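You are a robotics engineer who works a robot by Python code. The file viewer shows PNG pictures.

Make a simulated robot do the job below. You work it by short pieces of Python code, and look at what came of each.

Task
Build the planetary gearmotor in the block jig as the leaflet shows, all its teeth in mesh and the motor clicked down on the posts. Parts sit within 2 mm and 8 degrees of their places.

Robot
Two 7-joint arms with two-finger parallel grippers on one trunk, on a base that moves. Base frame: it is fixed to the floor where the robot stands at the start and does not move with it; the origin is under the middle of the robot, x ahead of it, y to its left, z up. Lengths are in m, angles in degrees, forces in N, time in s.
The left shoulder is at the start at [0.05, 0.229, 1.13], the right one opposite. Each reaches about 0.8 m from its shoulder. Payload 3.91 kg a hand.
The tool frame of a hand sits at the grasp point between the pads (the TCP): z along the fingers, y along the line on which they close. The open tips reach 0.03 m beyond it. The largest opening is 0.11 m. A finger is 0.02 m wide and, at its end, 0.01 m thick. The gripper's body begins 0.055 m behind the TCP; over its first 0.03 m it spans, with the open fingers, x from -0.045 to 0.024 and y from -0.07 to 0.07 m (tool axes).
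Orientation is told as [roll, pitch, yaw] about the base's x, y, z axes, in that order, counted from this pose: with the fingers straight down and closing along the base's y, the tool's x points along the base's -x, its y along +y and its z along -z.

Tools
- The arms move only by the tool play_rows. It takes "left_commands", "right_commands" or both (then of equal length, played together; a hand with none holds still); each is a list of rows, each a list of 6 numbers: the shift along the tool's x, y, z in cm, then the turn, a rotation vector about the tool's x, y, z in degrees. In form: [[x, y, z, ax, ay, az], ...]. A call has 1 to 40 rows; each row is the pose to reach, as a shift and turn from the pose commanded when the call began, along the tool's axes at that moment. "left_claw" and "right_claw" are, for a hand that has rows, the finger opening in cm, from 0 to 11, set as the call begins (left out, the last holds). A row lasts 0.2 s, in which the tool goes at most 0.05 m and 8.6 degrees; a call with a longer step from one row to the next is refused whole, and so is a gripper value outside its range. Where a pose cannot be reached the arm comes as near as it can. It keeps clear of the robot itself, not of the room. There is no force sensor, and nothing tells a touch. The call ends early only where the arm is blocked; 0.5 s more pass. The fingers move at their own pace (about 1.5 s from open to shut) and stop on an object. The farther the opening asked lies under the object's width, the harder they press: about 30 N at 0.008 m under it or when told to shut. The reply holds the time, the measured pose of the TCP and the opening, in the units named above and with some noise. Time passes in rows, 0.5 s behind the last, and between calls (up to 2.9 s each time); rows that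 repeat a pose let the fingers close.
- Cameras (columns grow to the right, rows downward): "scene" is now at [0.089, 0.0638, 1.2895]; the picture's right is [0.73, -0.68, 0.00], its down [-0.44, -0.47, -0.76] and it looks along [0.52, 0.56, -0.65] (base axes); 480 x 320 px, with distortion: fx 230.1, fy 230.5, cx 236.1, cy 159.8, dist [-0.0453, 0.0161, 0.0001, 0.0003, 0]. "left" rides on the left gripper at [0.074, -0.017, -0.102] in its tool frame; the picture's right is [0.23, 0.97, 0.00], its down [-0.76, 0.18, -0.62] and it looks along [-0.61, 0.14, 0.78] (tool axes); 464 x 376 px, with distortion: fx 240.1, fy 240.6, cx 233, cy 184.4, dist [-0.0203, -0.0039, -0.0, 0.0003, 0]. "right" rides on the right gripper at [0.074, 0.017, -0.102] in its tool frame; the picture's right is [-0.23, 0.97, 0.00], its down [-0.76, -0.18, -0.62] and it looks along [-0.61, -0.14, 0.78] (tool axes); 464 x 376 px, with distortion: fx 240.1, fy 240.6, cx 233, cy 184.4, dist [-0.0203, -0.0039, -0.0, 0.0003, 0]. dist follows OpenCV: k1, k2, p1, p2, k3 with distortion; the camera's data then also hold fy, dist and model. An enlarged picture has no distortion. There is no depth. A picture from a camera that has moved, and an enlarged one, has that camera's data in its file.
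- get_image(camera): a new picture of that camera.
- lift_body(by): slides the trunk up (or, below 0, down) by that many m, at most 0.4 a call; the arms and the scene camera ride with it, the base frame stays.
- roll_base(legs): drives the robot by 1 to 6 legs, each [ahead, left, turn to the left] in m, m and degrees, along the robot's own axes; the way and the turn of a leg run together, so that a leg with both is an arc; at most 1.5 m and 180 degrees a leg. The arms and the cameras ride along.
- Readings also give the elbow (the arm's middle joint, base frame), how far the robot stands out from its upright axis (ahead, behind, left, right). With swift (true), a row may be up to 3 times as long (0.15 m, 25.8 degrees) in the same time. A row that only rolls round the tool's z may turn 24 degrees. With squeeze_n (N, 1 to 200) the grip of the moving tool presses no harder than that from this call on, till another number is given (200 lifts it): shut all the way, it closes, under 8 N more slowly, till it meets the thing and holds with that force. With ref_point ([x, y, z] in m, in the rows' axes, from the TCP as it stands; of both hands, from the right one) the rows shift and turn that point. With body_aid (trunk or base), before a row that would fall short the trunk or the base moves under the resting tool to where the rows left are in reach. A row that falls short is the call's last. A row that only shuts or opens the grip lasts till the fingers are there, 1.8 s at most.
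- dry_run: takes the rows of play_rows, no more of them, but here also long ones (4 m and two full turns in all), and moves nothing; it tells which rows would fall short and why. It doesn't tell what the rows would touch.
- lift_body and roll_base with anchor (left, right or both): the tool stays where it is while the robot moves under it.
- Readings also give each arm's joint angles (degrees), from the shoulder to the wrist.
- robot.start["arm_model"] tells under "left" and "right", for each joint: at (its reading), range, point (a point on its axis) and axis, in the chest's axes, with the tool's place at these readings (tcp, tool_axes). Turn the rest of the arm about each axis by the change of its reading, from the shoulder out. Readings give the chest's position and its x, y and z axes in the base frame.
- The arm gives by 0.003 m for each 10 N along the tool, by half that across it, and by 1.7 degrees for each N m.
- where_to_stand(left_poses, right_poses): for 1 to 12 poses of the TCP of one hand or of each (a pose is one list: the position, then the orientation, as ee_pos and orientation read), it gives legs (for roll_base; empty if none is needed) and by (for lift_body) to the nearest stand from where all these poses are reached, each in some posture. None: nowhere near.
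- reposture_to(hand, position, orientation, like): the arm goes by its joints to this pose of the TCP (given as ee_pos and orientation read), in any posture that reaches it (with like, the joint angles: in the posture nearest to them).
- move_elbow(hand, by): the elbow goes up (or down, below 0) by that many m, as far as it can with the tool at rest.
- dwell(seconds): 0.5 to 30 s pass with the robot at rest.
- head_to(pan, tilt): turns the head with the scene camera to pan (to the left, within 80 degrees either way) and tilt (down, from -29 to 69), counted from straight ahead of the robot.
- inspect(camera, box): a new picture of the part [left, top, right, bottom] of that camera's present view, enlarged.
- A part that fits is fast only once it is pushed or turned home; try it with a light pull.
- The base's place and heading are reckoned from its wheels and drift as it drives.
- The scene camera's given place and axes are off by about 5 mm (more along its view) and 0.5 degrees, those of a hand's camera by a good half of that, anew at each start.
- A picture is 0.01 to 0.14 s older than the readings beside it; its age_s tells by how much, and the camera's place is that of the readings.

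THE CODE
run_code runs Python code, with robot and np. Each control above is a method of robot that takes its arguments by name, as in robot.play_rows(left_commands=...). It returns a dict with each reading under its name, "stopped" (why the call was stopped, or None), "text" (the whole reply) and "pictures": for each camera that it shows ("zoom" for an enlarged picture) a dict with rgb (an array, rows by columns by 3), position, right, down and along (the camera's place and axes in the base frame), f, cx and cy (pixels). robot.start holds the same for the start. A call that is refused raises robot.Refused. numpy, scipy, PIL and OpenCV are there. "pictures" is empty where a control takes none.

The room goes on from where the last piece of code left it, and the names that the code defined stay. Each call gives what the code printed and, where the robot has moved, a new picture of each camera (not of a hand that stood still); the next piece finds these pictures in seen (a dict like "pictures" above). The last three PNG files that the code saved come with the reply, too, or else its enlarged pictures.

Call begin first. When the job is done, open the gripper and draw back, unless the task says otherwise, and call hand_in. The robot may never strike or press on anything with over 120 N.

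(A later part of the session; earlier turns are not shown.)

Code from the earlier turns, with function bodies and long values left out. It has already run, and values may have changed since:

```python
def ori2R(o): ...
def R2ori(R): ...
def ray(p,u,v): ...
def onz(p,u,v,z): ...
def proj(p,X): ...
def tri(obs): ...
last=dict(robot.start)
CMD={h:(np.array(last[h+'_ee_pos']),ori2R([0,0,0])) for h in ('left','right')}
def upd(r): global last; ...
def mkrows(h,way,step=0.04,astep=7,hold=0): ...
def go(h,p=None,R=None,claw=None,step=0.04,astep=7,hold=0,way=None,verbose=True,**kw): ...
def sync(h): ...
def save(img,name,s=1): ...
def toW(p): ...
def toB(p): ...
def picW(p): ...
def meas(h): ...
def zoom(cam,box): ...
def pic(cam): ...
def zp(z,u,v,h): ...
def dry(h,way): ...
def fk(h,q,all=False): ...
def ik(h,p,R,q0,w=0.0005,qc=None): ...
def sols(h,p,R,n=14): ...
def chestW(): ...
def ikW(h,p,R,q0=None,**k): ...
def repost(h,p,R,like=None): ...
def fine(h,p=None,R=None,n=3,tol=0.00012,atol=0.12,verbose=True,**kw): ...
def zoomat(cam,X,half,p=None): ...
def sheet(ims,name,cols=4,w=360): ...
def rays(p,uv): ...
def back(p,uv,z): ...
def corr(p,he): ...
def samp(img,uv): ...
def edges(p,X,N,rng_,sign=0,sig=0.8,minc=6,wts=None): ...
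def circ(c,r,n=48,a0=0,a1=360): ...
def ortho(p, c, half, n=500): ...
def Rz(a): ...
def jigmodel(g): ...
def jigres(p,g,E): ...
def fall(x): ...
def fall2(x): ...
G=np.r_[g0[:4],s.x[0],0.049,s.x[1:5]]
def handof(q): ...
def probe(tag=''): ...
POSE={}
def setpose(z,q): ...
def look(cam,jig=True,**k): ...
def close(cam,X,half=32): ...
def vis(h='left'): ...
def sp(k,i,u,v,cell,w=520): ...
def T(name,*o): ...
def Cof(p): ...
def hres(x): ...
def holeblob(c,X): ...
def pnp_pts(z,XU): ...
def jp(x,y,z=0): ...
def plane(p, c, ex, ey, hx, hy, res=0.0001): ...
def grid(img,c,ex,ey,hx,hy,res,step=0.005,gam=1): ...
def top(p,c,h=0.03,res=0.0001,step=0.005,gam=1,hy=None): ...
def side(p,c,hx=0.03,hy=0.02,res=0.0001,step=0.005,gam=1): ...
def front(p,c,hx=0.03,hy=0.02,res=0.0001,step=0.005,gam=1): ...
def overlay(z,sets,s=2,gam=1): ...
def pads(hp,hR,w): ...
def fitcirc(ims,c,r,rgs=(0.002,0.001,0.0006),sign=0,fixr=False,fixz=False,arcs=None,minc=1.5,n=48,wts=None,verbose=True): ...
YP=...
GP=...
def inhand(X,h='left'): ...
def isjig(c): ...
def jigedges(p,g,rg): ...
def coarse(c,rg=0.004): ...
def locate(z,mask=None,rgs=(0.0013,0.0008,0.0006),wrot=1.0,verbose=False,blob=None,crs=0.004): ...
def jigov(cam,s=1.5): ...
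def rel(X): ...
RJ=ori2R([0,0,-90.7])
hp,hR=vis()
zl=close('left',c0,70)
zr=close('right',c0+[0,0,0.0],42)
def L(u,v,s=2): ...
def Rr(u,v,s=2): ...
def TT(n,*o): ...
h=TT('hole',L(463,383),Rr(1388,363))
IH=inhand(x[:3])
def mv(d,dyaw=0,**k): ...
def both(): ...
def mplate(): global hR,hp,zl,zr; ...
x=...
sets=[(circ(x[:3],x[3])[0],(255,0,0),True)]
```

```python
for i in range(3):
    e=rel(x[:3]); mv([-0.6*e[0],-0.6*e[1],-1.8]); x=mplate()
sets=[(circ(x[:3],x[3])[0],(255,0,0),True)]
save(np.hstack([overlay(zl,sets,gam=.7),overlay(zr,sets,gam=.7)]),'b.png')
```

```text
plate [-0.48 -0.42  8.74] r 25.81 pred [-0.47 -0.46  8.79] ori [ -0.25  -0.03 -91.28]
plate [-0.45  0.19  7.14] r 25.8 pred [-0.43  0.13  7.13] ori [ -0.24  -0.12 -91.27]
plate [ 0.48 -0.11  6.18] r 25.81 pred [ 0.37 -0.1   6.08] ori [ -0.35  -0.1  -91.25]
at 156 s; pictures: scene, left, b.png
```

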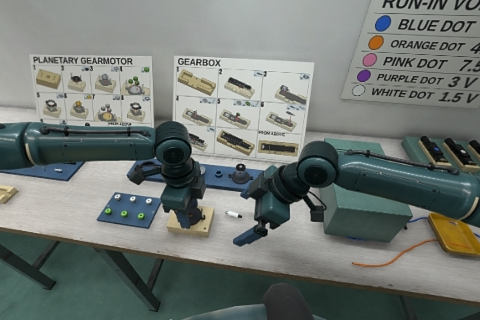

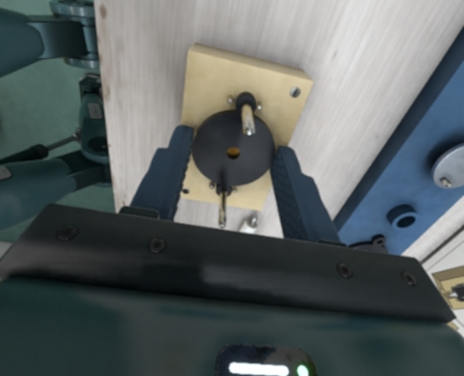

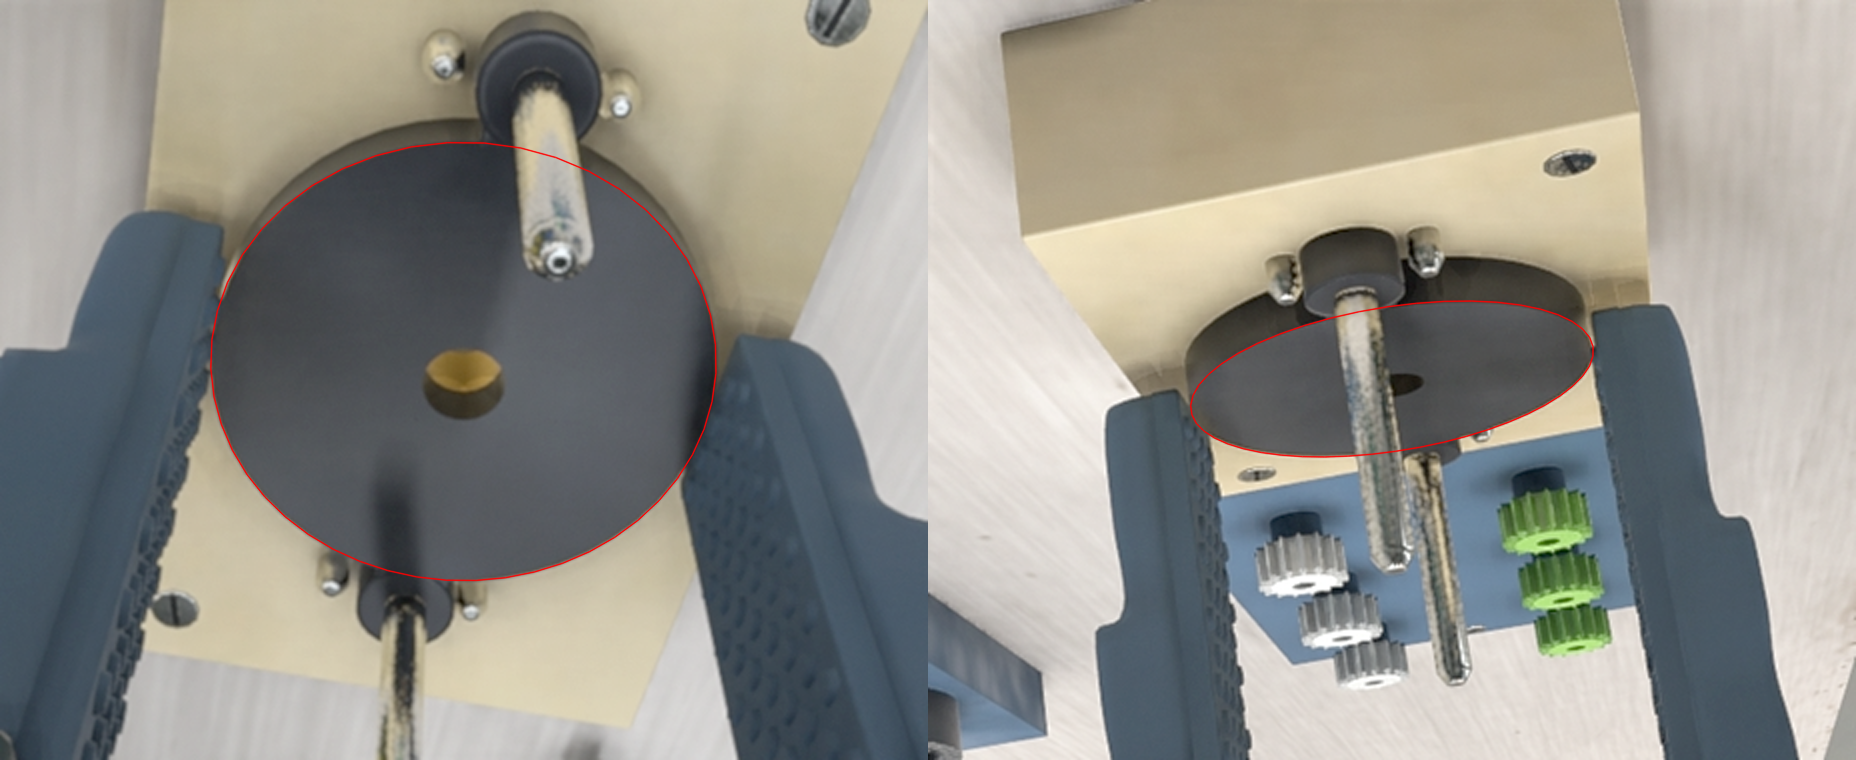

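```python
mv([-0.3,0,0])
go('left',claw=6.2,hold=3)
mv([0,0,45],step=0.012)
both(); hp,hR=vis()
c0=G[:3]+[0,0,0.006]
zl=close('left',c0+[0,0,0.008],62); zr=close('right',c0+[0,0,0.008],42)
x=fitcirc([zl,zr],c0,0.02581,rgs=(0.001,0.0006),arcs=[[(-60,60),(120,240)],[(20,55),(125,160),(-60,-20),(200,240)]],minc=1.0)
xh=fitcirc([zl],x[:3],0.0042,rgs=(0.001,0.0005),fixz=True)
sets=[(circ(x[:3],x[3])[0],(255,0,0),True)]
save(np.hstack([overlay(zl,sets,gam=.7),overlay(zr,sets,gam=.7)]),'b.png')
```

```text
left t 157.3 pos [0.5042 0.0955 0.8588] err mm [-1.1 -1.1  0.2] rot [0. 0. 0.] w 0.0617
circ [505.1   95.2  831.51] rel [ 0.51 -0.19  6.13] r 25.86 res 0.024 50
circ [505.08  95.24 831.51] rel [ 0.49 -0.15  6.13] r 4.22 res 0.022 48
at 159 s; pictures: scene, left, b.png
```

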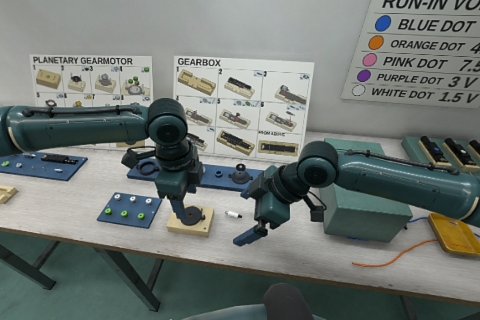

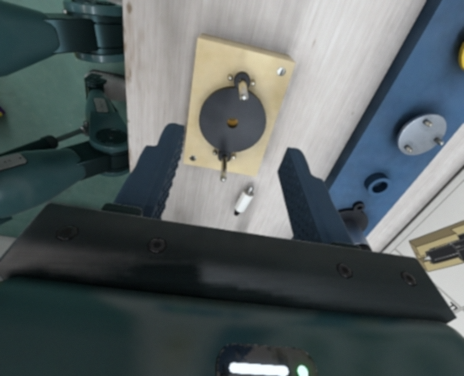

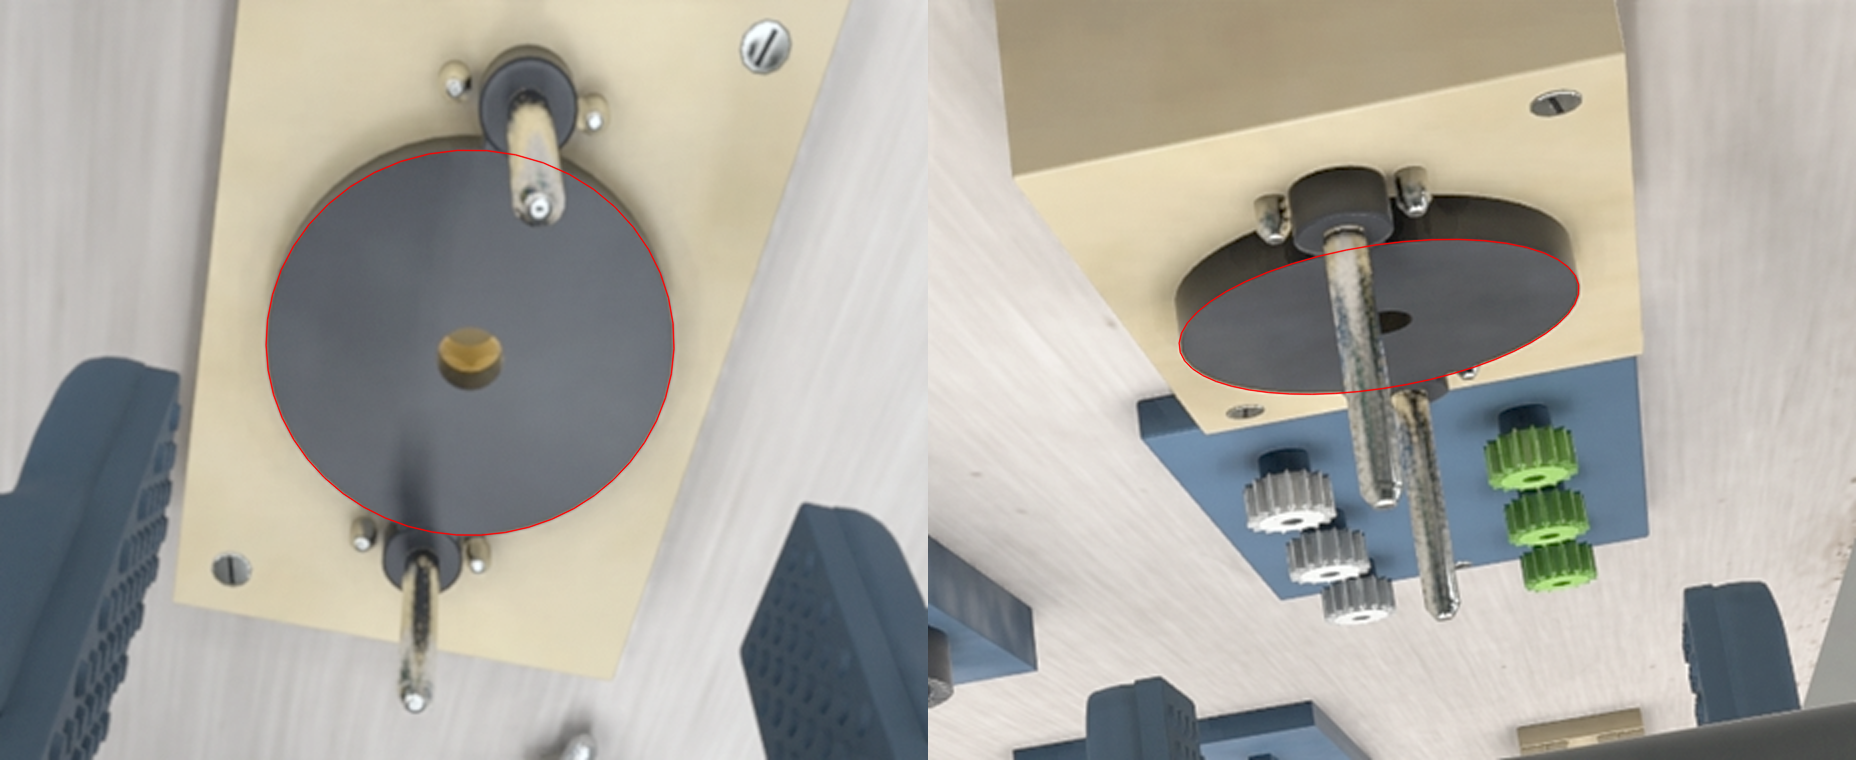

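```python
PC=x[:3].copy()
postA=TT('postA',L(539,208),Rr(1442,613)); postB=TT('postB',L(415,703),Rr(1385,501))
gc=GP.mean(0)-[0,0,0.009]
g1=close('left',gc,34)
go('left',[0.57,0.10,0.93],ori2R([0,0,-90]))
look('left',verbose=True); g2=close('left',gc,32); y2=close('left',YP.mean(0)-[0,0,0.008],36)
S=pic('scene'); zs=zoomat('scene',[[0.72,0.0,0.81],[0.72,0.3,0.81],[0.78,0.15,1.0]],10)
save(np.hstack([overlay(g1,[]),overlay(g2,[])]),'a.png'); save(zs['rgb'],'b.png',2)
```

```text
postA rel [ 0.93 30.52 38.17] hand [28.8  -0.54 41.46] [0.04 0.04]
postB rel [ -0.03 -31.15  38.6 ] hand [-32.89  -0.28  41.02] [0.05 0.05]
left t 159.5 pos [0.5709 0.1001 0.9317] err mm [0.9 0.1 1.7] rot [ 0.   0.4 -0.3] w 0.0617
locate left (0.031, [24, 24, 24, 13, 0, 14, 14]) [ 0.  -0.4  0. ] [ 0.25  1.1  -0.11  0.28 -0.02  0.07]
at 159 s; pictures: scene, left, a.png, b.png
```

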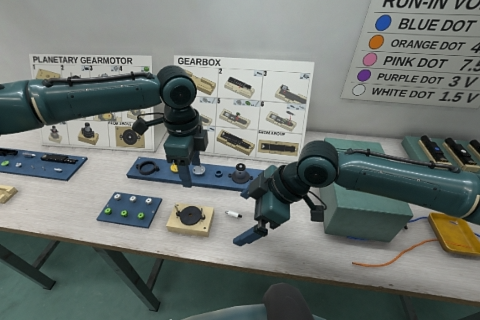

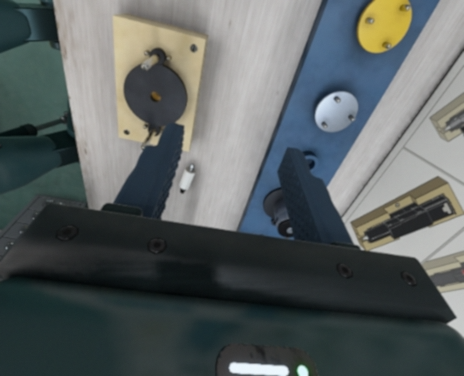

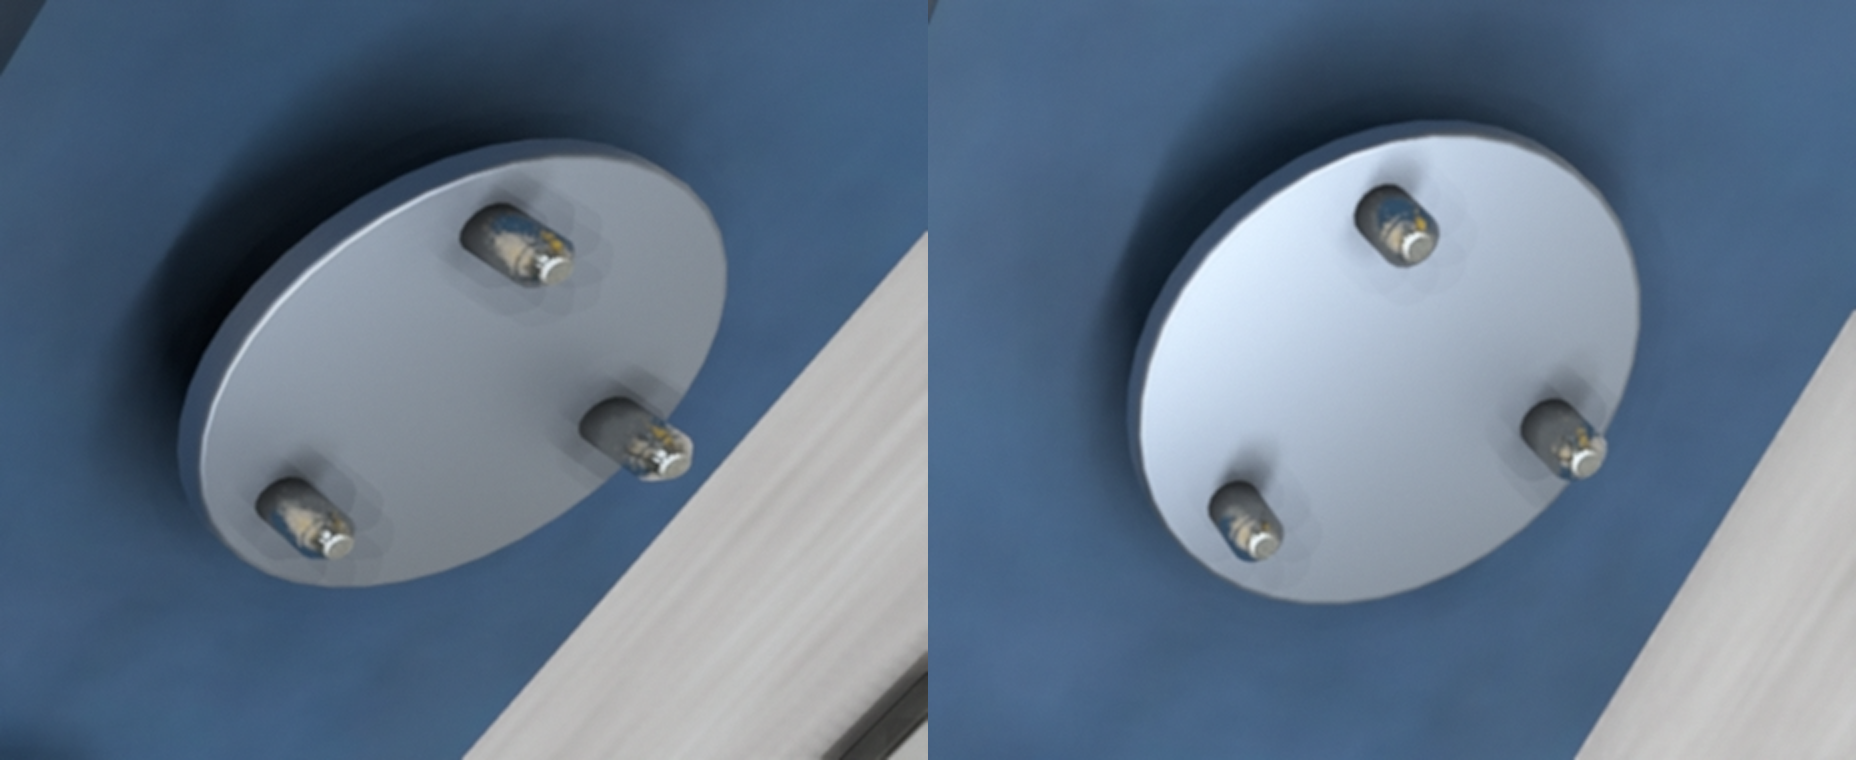

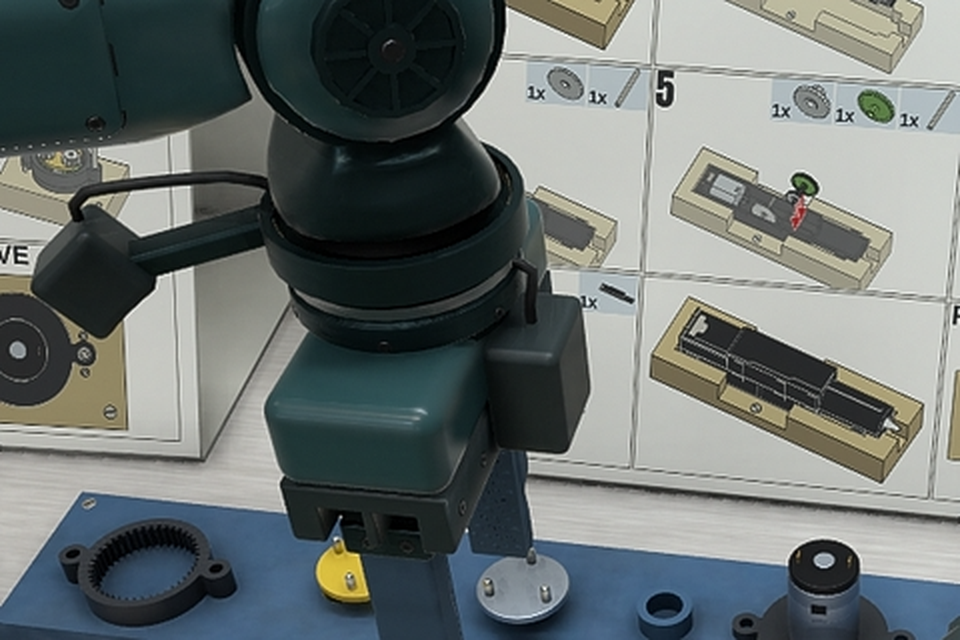

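```python
zl,zr=g1,g2
GP=np.array([TT('g1',L(555,269),Rr(1417,246)),TT('g2',L(338,545),Rr(1265,545)),TT('g3',L(674,463),Rr(1586,461))])
print(GP.mean(0),np.linalg.norm(GP-GP.mean(0),axis=1)*1000)
xg=fitcirc([g1,g2],GP.mean(0)-[0,0,0.008],0.018,rgs=(0.0015,0.0008,0.0005))
pl=POSE['left']
for uv in [(343,217),(400,150),(455,85)]: print('leaflet foot',back(pl,uv,0.800)[0])
print('leaflet via scene foot',back(corr(S,np.zeros(6)),[(201,159),(300,161),(160,149)],0.800))
# leaflet face: triangulate top corner from earlier scene views
P0=picW(robot.start['pictures']['scene'])
print(tri([(P0,351,51),(S,309,61)]))
save(np.hstack([overlay(z,[(circ(xg[:3],xg[3])[0],(255,0,0),True)]) for z in(g1,g2)]),'a.png')
```

```text
g1 rel [148.43  31.87  11.2 ] hand [26.86 82.54 95.34] [0.06 0.06]
g2 rel [148.29   8.6   11.22] hand [ 3.59 82.46 95.21] [0. 0.]
g3 rel [168.25  20.17  11.51] hand [ 15.22 102.39  94.86] [0.03 0.03]
[0.6596 0.1156 0.8367] [13.3774 13.4114 13.2667]
circ [659.28 115.66 829.44] rel [154.69  20.27   4.06] r 18.18 res 0.067 96
leaflet foot [ 0.7551 -0.0264  0.8   ]
leaflet foot [0.7649 0.0846 0.8   ]
leaflet foot [0.7722 0.1587 0.8   ]
leaflet via scene foot [[ 0.7515  0.1307  0.8   ]
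 [ 0.7877 -0.1928  0.8   ]
 [ 0.7823  0.2859  0.8   ]]
(array([ 1.0412, -0.2001,  1.0406]), [np.float64(0.005399217754822737), np.float64(0.00539921775482277)])
at 159 s; pictures: a.png
```

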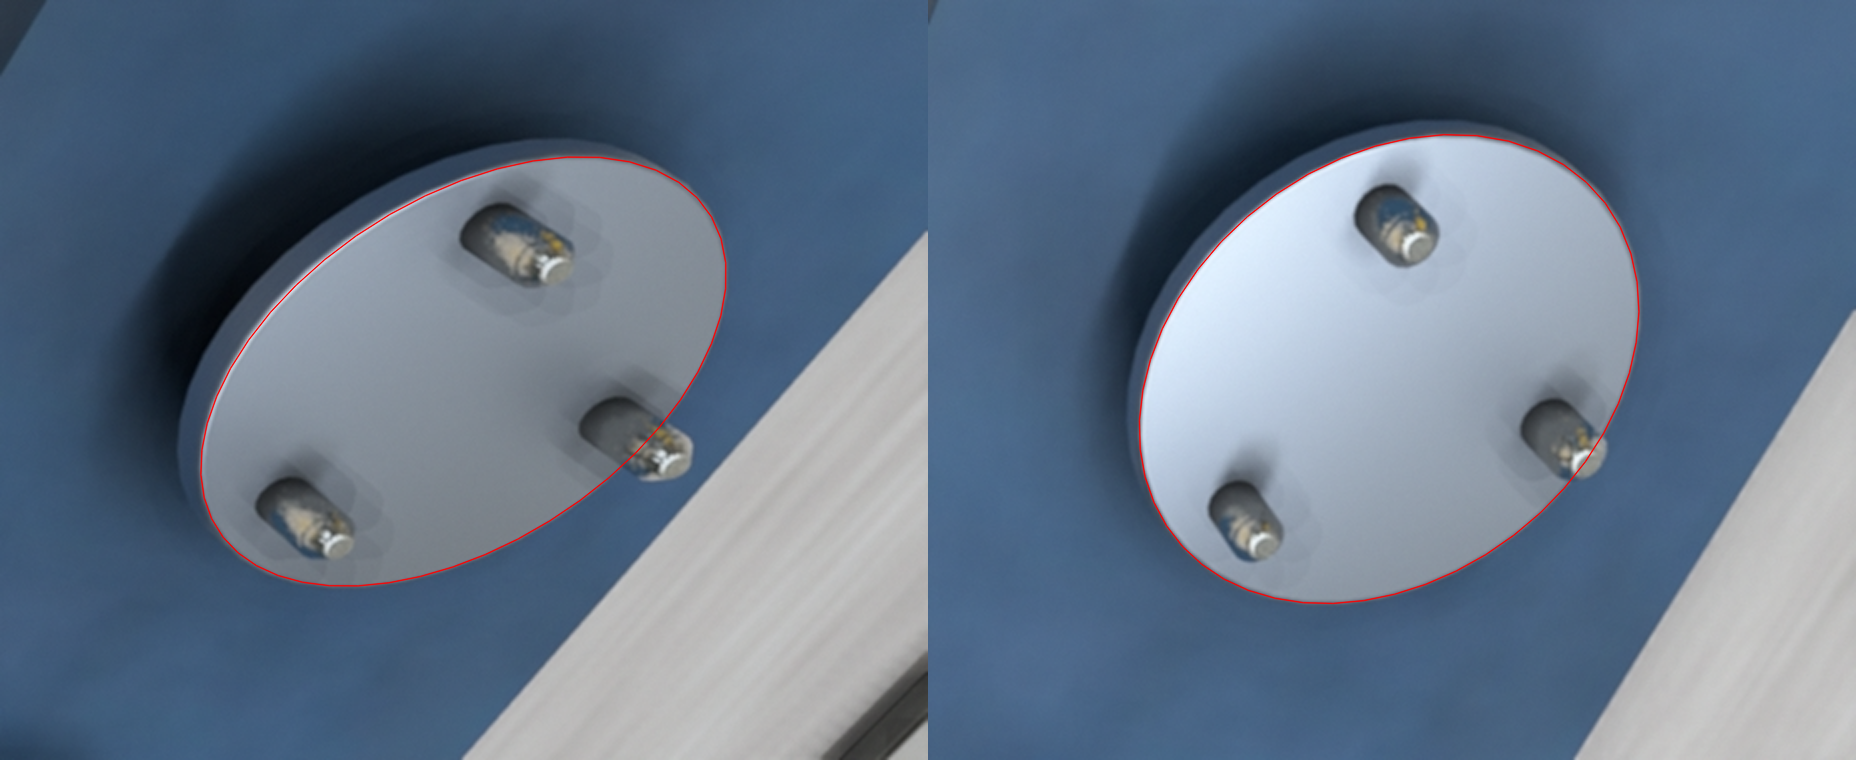

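```python
Rg=ori2R([0,0,-60])
go('left',[xg[0],xg[1],0.90],Rg,claw=5.0)
go('left',[xg[0],xg[1],0.868],Rg,step=0.008,hold=1)
def mgrey(c0,r=0.01818,rgs=(0.002,0.001,0.0005),arcs=None):
    z=close('left',c0,45)
    x=fitcirc([z],c0,r,rgs=rgs,fixr=True,arcs=arcs,verbose=False); 
    print('disc in hand',np.round(inhand(x[:3])*1000,2)); return z,x
look('left',jig=False); z,x=mgrey(xg[:3])
hp,hR=vis(); save(overlay(z,[(circ(x[:3],x[3])[0],(255,0,0),True)]+pads(hp,hR,0.05)),'a.png')
```

```text
left t 160.8 pos [0.6586 0.117  0.9004] err mm [-0.7  1.3  0.4] rot [-0.15  0.26 -0.1 ] w 0.0498
left t 162.0 pos [0.658  0.1154 0.8688] err mm [-1.3 -0.3  0.8] rot [-0.14  0.04  0.1 ] w 0.0498
disc in hand [-1.6   0.78 40.82]
at 162 s; pictures: scene, left, a.png
```

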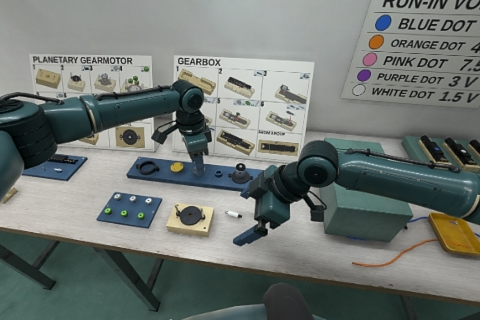

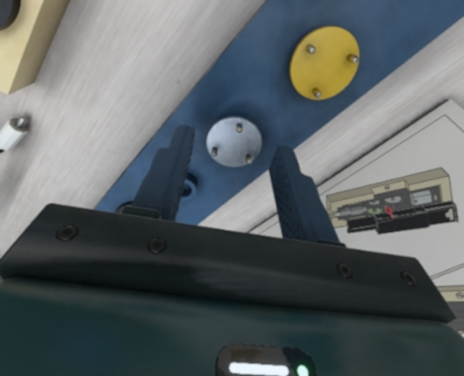

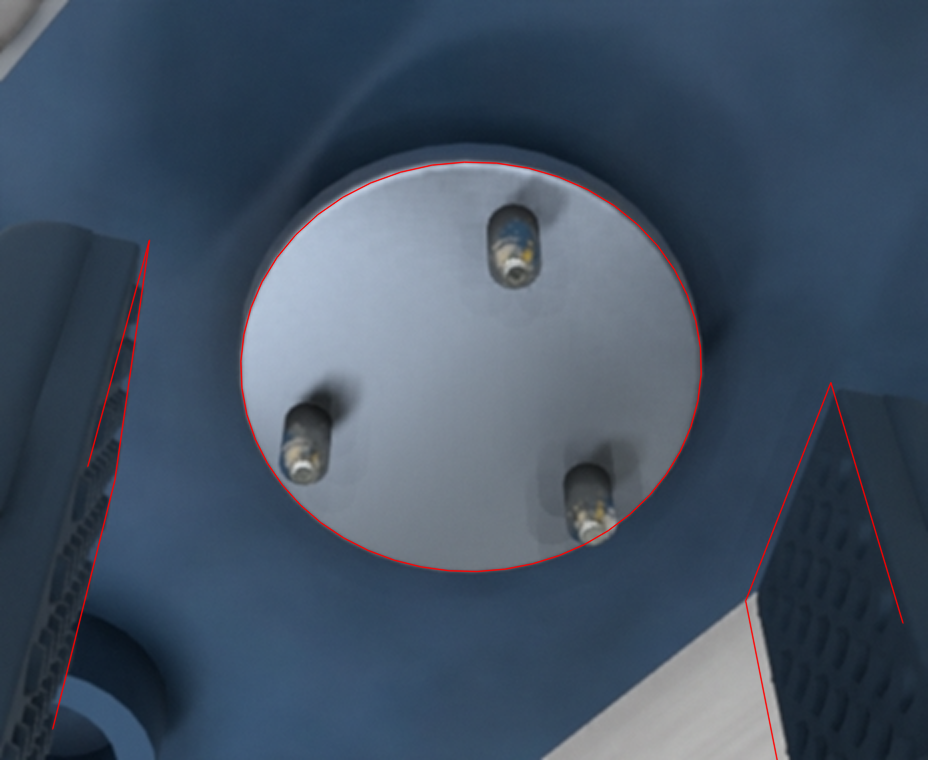

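```python
def toolmv(d,**k):
    return mv(CMD['left'][1]@np.array(d,float),**k)
ih=inhand(x[:3])*1000
toolmv(ih-[-0.3,0,27.0],hold=1)
look('left',jig=False); hp,hR=vis(); z,x=mgrey(hp+hR@[0,0,0.027])
ih=inhand(x[:3])*1000
save(overlay(z,[(circ(x[:3],x[3])[0],(255,0,0),True)]+pads(hp,hR,0.05)),'a.png')
```

```text
disc in hand [-1.19  0.04 26.82]
at 163 s; pictures: scene, left, a.png
```

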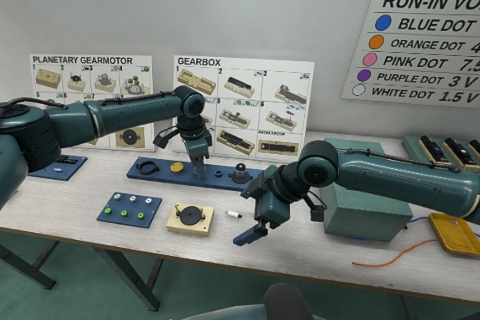

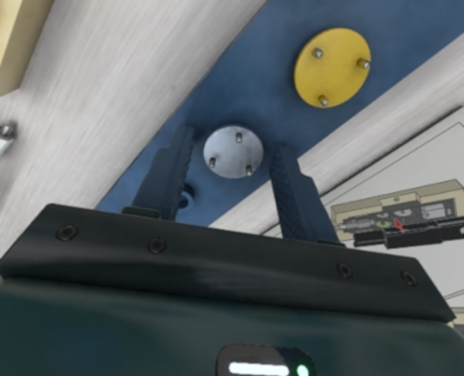

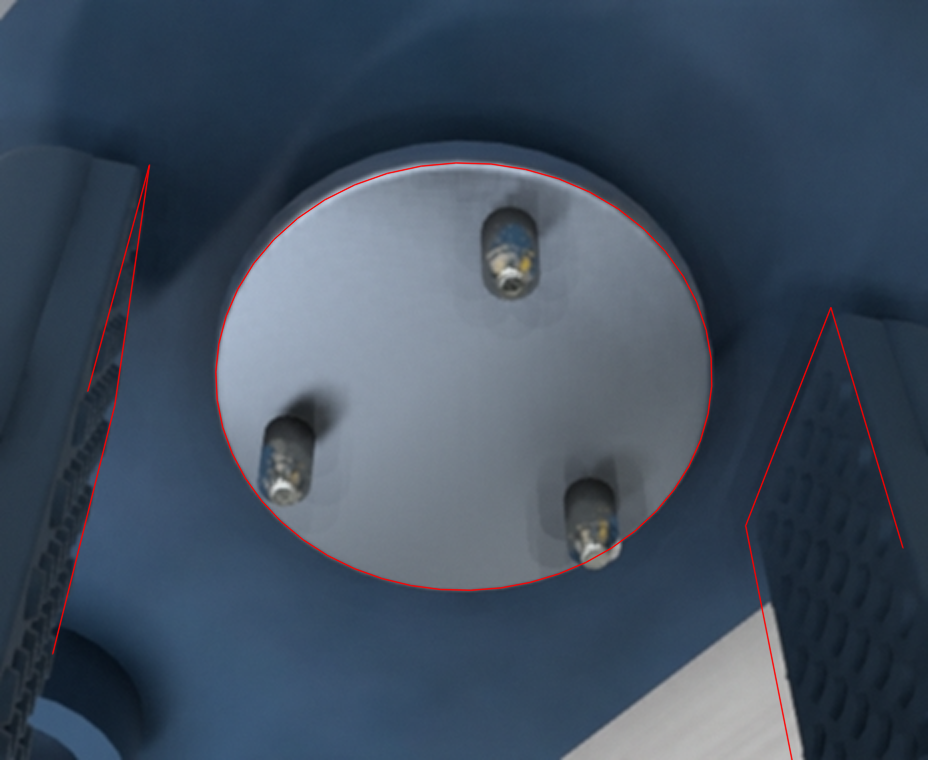

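```python
mv([0,0,-0.5])
go('left',claw=0,squeeze_n=15,hold=3)
look('left',jig=False); hp,hR=vis(); z,x=mgrey(hp+hR@[-0.001,0,0.0265])
mv([0,0,12],step=0.003)
look('left',jig=False); hp,hR=vis(); z1,x=mgrey(hp+hR@[-0.001,0,0.0265])
mv([0,0,38],step=0.006)
look('left',jig=False); hp,hR=vis(); z2,x=mgrey(hp+hR@[-0.001,0,0.0265])
save(np.hstack([z['rgb'],z1['rgb'],z2['rgb']]),'a.png',1.3); print(last['left_gripper_width'])
```

```text
left t 165.0 pos [0.66   0.1153 0.855 ] err mm [-0.6  0.4  1.3] rot [-0.09 -0.05  0.1 ] w 0.0357
disc in hand [-0.02  0.02 25.63]
disc in hand [-1.16  0.41 27.11]
disc in hand [-1.28  0.42 27.32]
0.0357
at 168 s; pictures: scene, left, a.png
```

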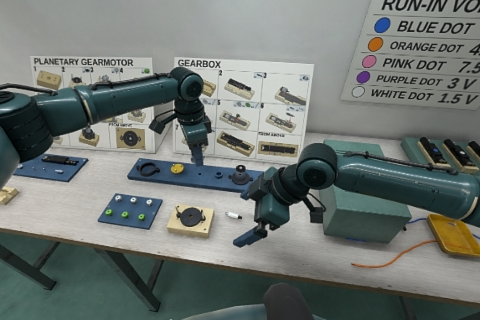

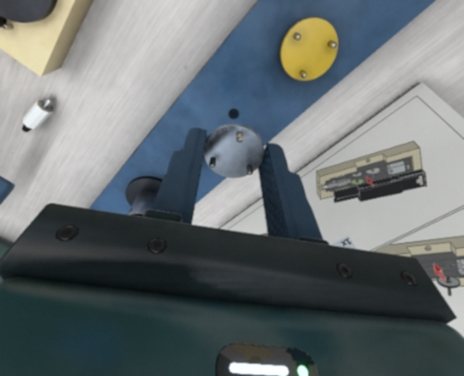

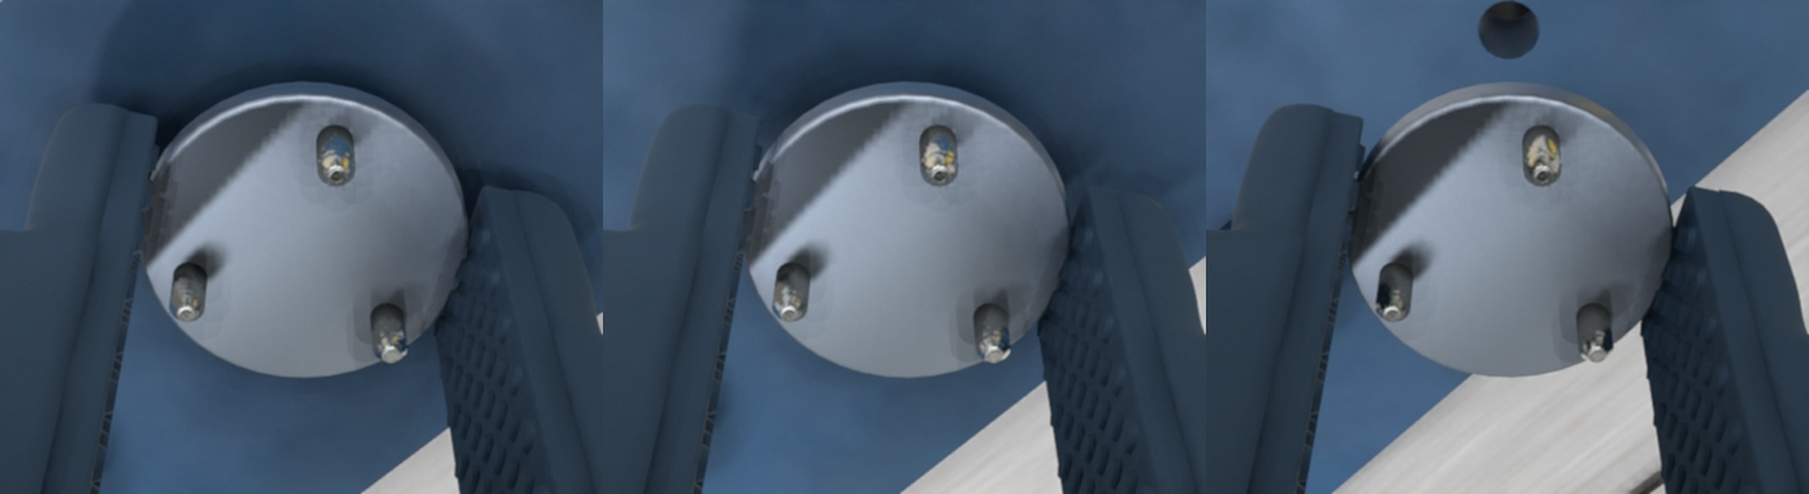

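```python
go('left',way=[([0.655,0.115,0.93],Rg),([PC[0],PC[1]+0.001,0.93],RJ),([PC[0],PC[1]+0.001,0.895],RJ)],step=0.02)
both(); hp,hR=vis(); c0=hp+hR@[-0.001,0,0.027]
zl=close('left',c0,42); zr=close('right',c0-[0,0,0.012],34)
print(rel(hp),R2ori(hR),POSE['left']['q'],POSE['right']['q'])
save(np.hstack([overlay(zl,[],gam=.8),overlay(zr,[],gam=.8)]),'b.png')
save(side(zr,c0-[0,0,0.014],0.03,0.026,0.00007),'a.png')
```

```text
left t 170.8 pos [0.505 0.095 0.896] err mm [-0.1 -1.2  1. ] rot [-0.1  0.  -0. ] w 0.0357
[-0.46  0.8  71.31] [  0.0149  -0.024  -90.6537] (0.036, [14, 16, 24, 11, 0, 14, 0]) (0.025, [20, 24, 19, 24, 5, 14, 11])
at 171 s; pictures: scene, left, b.png, a.png
```

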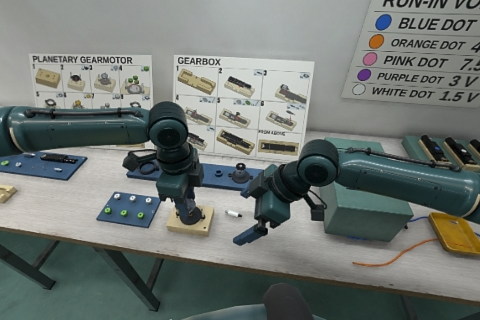

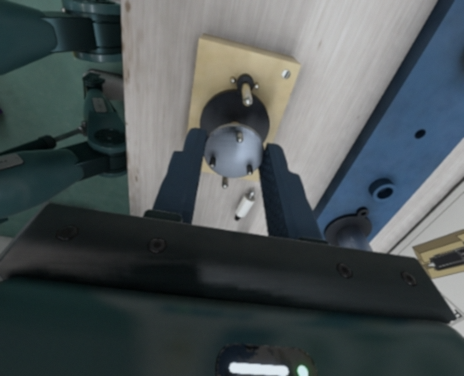

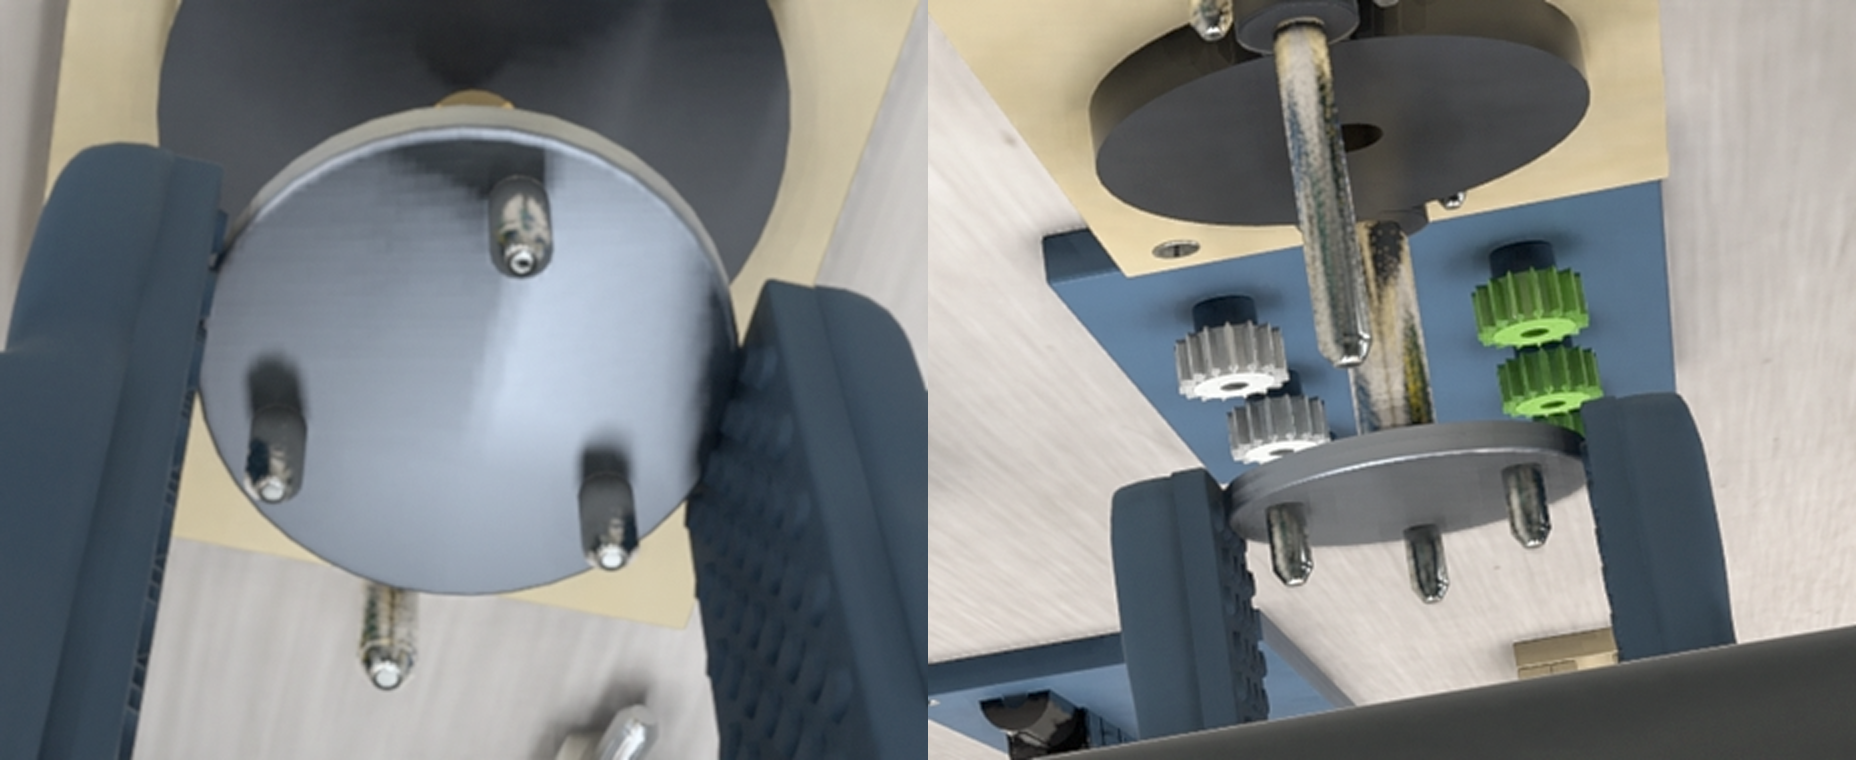

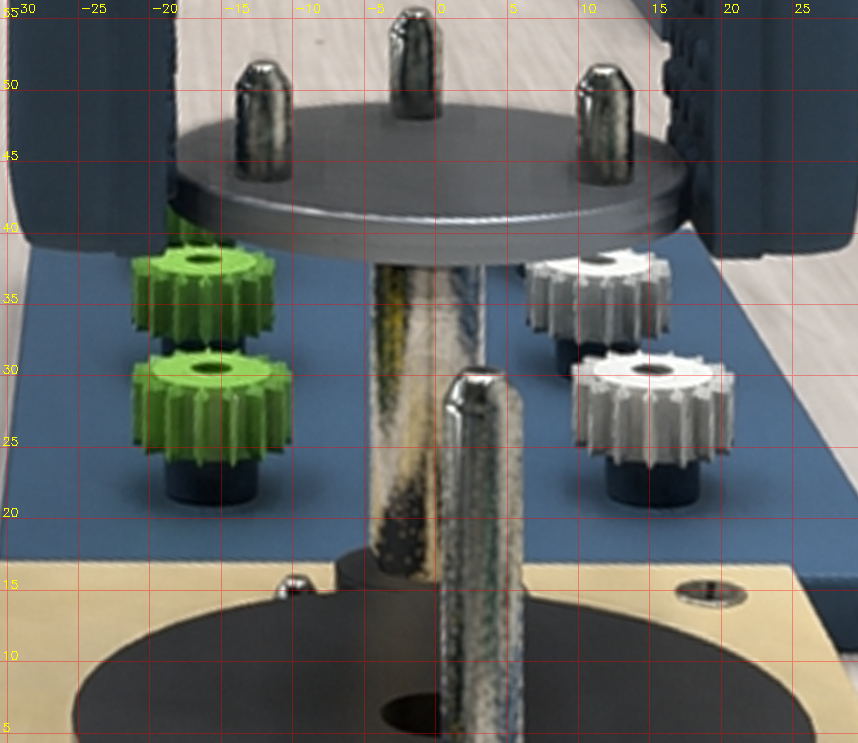

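```python
pp=np.array([TT('p90',L(522,262),Rr(1430,598)),TT('p210',L(272,489),Rr(1532,543)),TT('p330',L(611,556),Rr(1296,582))])
n=np.cross(pp[1]-pp[0],pp[2]-pp[0]); n/=np.linalg.norm(n); print(n,rel(pp.mean(0)),np.linalg.norm(pp-pp.mean(0),axis=1)*1000)
ARC=[[(-60,-25),(30,150),(205,310)],[(25,60),(120,155),(200,340)]]
x=fitcirc([zl,zr],pp.mean(0)-[0,0,0.0075],0.0182,rgs=(0.001,0.0006),arcs=ARC,minc=1.0)
IH=inhand(x[:3]); print(IH*1000)
save(np.hstack([overlay(z,[(circ(x[:3],x[3])[0],(255,0,0),True),(circ(x[:3]-[0,0,0.0275],0.0035)[0],(0,255,0),True)]) for z in(zl,zr)]),'b.png')
```

```text
p90 rel [ 0.12 13.76 52.64] hand [12.97  0.42 18.67] [0.01 0.01]
p210 rel [-12.15  -5.96  52.74] hand [ -6.89 -11.61  18.56] [0.02 0.02]
p330 rel [11.01 -6.47 52.75] hand [-7.13 11.54 18.56] [0.12 0.12]
[-0.0003  0.0057  1.    ] [-0.34  0.44 52.71] [13.325  13.432  13.2869]
circ [504.3   95.64 870.72] rel [-0.29  0.25 45.35] r 18.01 res 0.064 60
[-0.5389  0.1681 25.9641]
at 171 s; pictures: b.png
```

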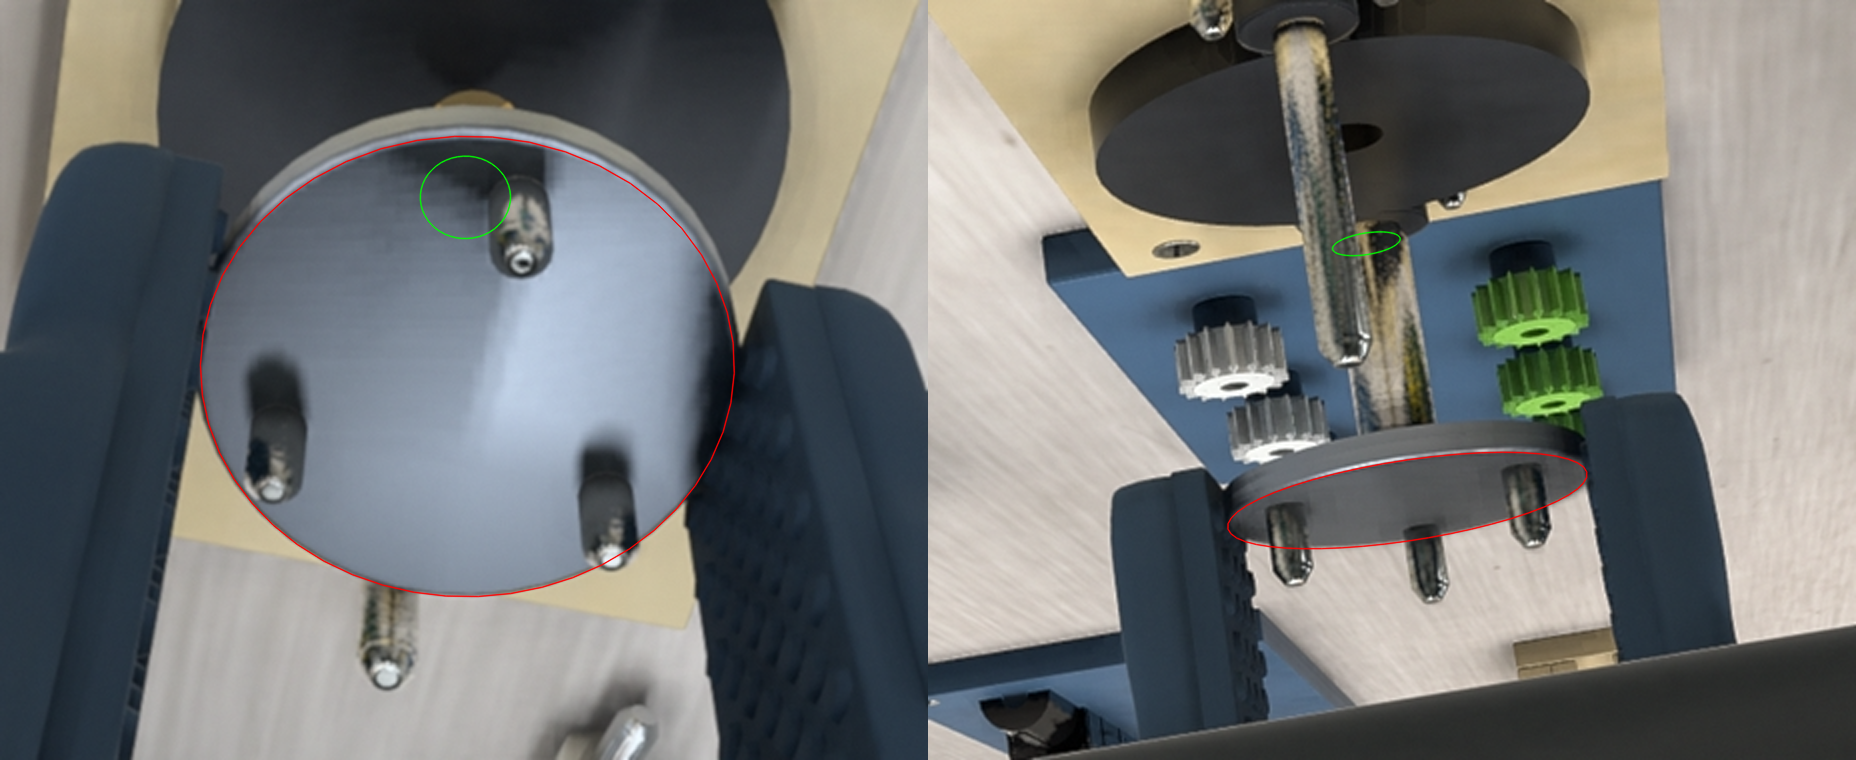

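```python
IH=inhand(G[:3]+np.array([-0.45,0.24,16.5])/1000)
def where(ih=None,tgt=None,tag=''):
    global hp,hR
    look('left'); hp,hR=vis(); X=hp+hR@(IH if ih is None else ih)
    e=(X-tgt)*1000
    print(tag,'off',np.round(e,2),'ori',np.round(R2ori(hR),2),'cmd-vis',np.round((CMD['left'][0]-hp)*1000,1),POSE['left']['q'][0])
    return e
def servo(tgt,tol=0.3,ztol=0.8,n=7,ih=None):
    for i in range(n+1):
        e=where(ih,tgt)
        if (np.hypot(*e[:2])<tol and abs(e[2])<ztol) or i==n: return e
        g=np.where(np.abs(e)>1.3,1.0,0.55); mv(-g*e)
def feed(tgt,dzs,g=0.5,e=None,ih=None):
    for dz in dzs:
        d=np.zeros(3) if e is None else -g*e
        mv([d[0],d[1],dz]); e=where(ih,tgt,'feed')
    return e
e=servo(PC+[0,0,0.0015])
e=feed(PC,[-1.5,-1.5,-2],e=e*0)
look('right',wrot=0.3); zr=close('right',PC+[0,0,0.012],34); save(side(zr,PC+[0,0,0.012],0.03,0.026,0.00007),'a.png')
```

```text
off [-0.95  0.43  8.88] ori [  0.02  -0.03 -90.65] cmd-vis [ 1.   0.  -1.7] 0.037
 off [ 0.01  0.19 -0.9 ] ori [ -0.05   0.   -90.69] cmd-vis [ 0.5  0.  -0.8] 0.038
 off [-0.07  0.55 -0.7 ] ori [ -0.05  -0.07 -90.71] cmd-vis [ 0.5 -0.5 -0.5] 0.039
 off [-0.07  0.54  0.09] ori [ -0.02  -0.09 -90.7 ] cmd-vis [ 0.6 -0.8 -0.9] 0.038
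 off [0.95 0.88 0.27] ori [ -0.06  -0.04 -90.68] cmd-vis [-0.4 -1.4 -1.1] 0.032
 off [ 0.24 -0.3   0.18] ori [ -0.02  -0.09 -90.68] cmd-vis [-0.2 -0.7 -1.2] 0.037
 off [-0.76 -0.59  0.1 ] ori [  0.01  -0.07 -90.67] cmd-vis [ 0.7 -0.3 -1.2] 0.036
 off [-0.16 -0.29 -1.01] ori [ -0.01  -0.03 -90.65] cmd-vis [ 0.5 -0.2 -0.2] 0.037
feed off [-0.5   0.77 -0.3 ] ori [ -0.01  -0.11 -90.71] cmd-vis [ 0.8 -1.4 -0.9] 0.041
feed off [-0.29 -0.17 -1.46] ori [ -0.02  -0.07 -90.67] cmd-vis [ 0.9 -0.8 -1.2] 0.038
feed off [-0.17 -0.23 -4.28] ori [  0.02  -0.09 -90.69] cmd-vis [ 0.9 -0.6 -0.4] 0.032
at 176 s; pictures: scene, left, a.png
```

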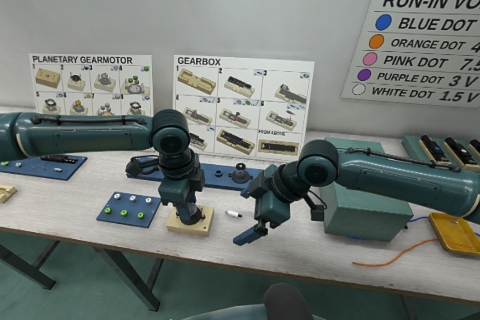

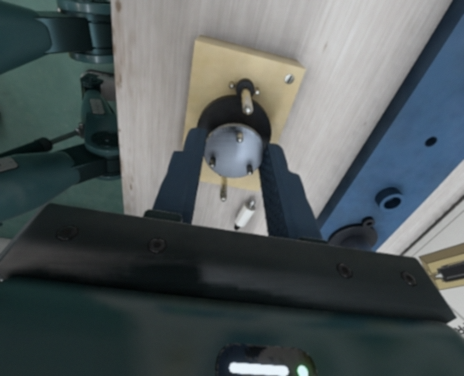

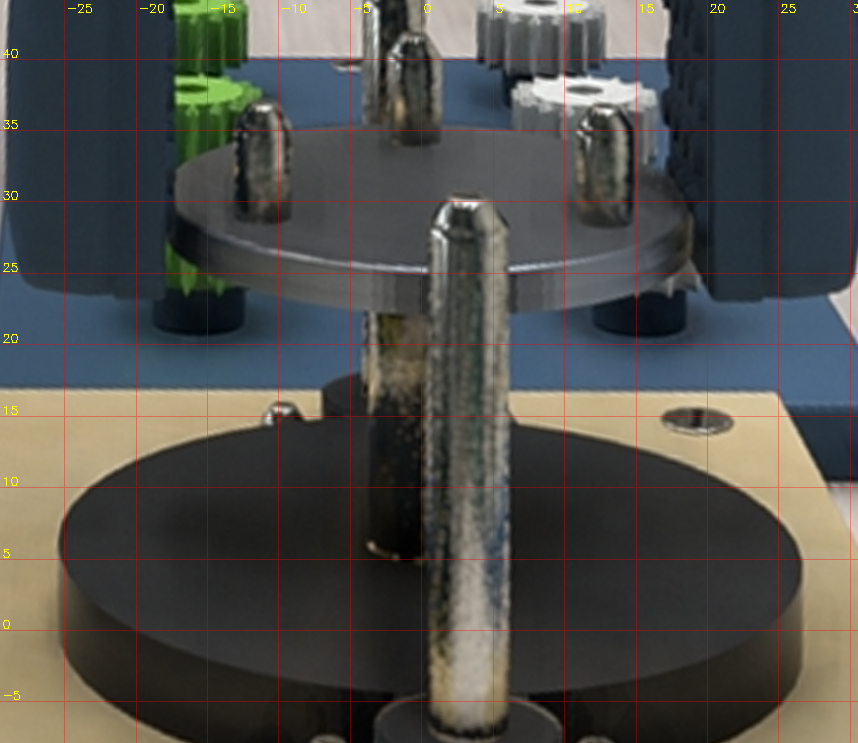

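```python
e=feed(PC,[-5,-5,-5,-3],e=e)
print(rel(hp))
dz=-(rel(hp)[2]-30-6.1-0.7); print(dz)
e=feed(PC,[dz],e=e); print(rel(hp))
go('left',claw=4.6,hold=3)
mv([0,0,42],step=0.012)
both(); hp,hR=vis()
c0=PC+[0,0,0.003]
zl=close('left',c0+[0,0,0.003],40); zr=close('right',c0+[0,0,0.005],34)
x=fitcirc([zl,zr],c0,0.0181,rgs=(0.001,0.0006),arcs=ARC,minc=1.0)
sets=[(circ(x[:3],x[3])[0],(255,0,0),True)]
save(np.hstack([overlay(zl,sets,gam=.8),overlay(zr,sets,gam=.8)]),'b.png')
```

```text
feed off [-0.27 -0.33 -8.16] ori [ -0.06  -0.08 -90.67] cmd-vis [ 1.  -0.4 -1.5] 0.025
feed off [  0.4   -0.21 -13.23] ori [  0.    -0.02 -90.69] cmd-vis [ 0.6 -0.3 -1.4] 0.033
feed off [  0.36  -0.23 -18.62] ori [ -0.04  -0.13 -90.67] cmd-vis [ 0.4 -0.3 -1. ] 0.035
feed off [  0.33  -0.29 -21.83] ori [ -0.13  -0.1  -90.71] cmd-vis [ 0.1 -0.1 -0.8] 0.028
[ 0.96  0.16 39.11]
-2.3099999999999996
feed off [ -0.7    0.24 -24.19] ori [  0.01  -0.27 -90.68] cmd-vis [ 1.1 -0.6 -0.8] 0.034
[-0.19  0.85 36.74]
left t 180.3 pos [0.5045 0.0951 0.8616] err mm [-1.1 -0.5  0.3] rot [-0.1 -0.1  0. ] w 0.0458
circ [504.7   95.69 834.3 ] rel [0.11 0.3  8.92] r 18.19 res 0.043 60
at 182 s; pictures: scene, left, b.png
```

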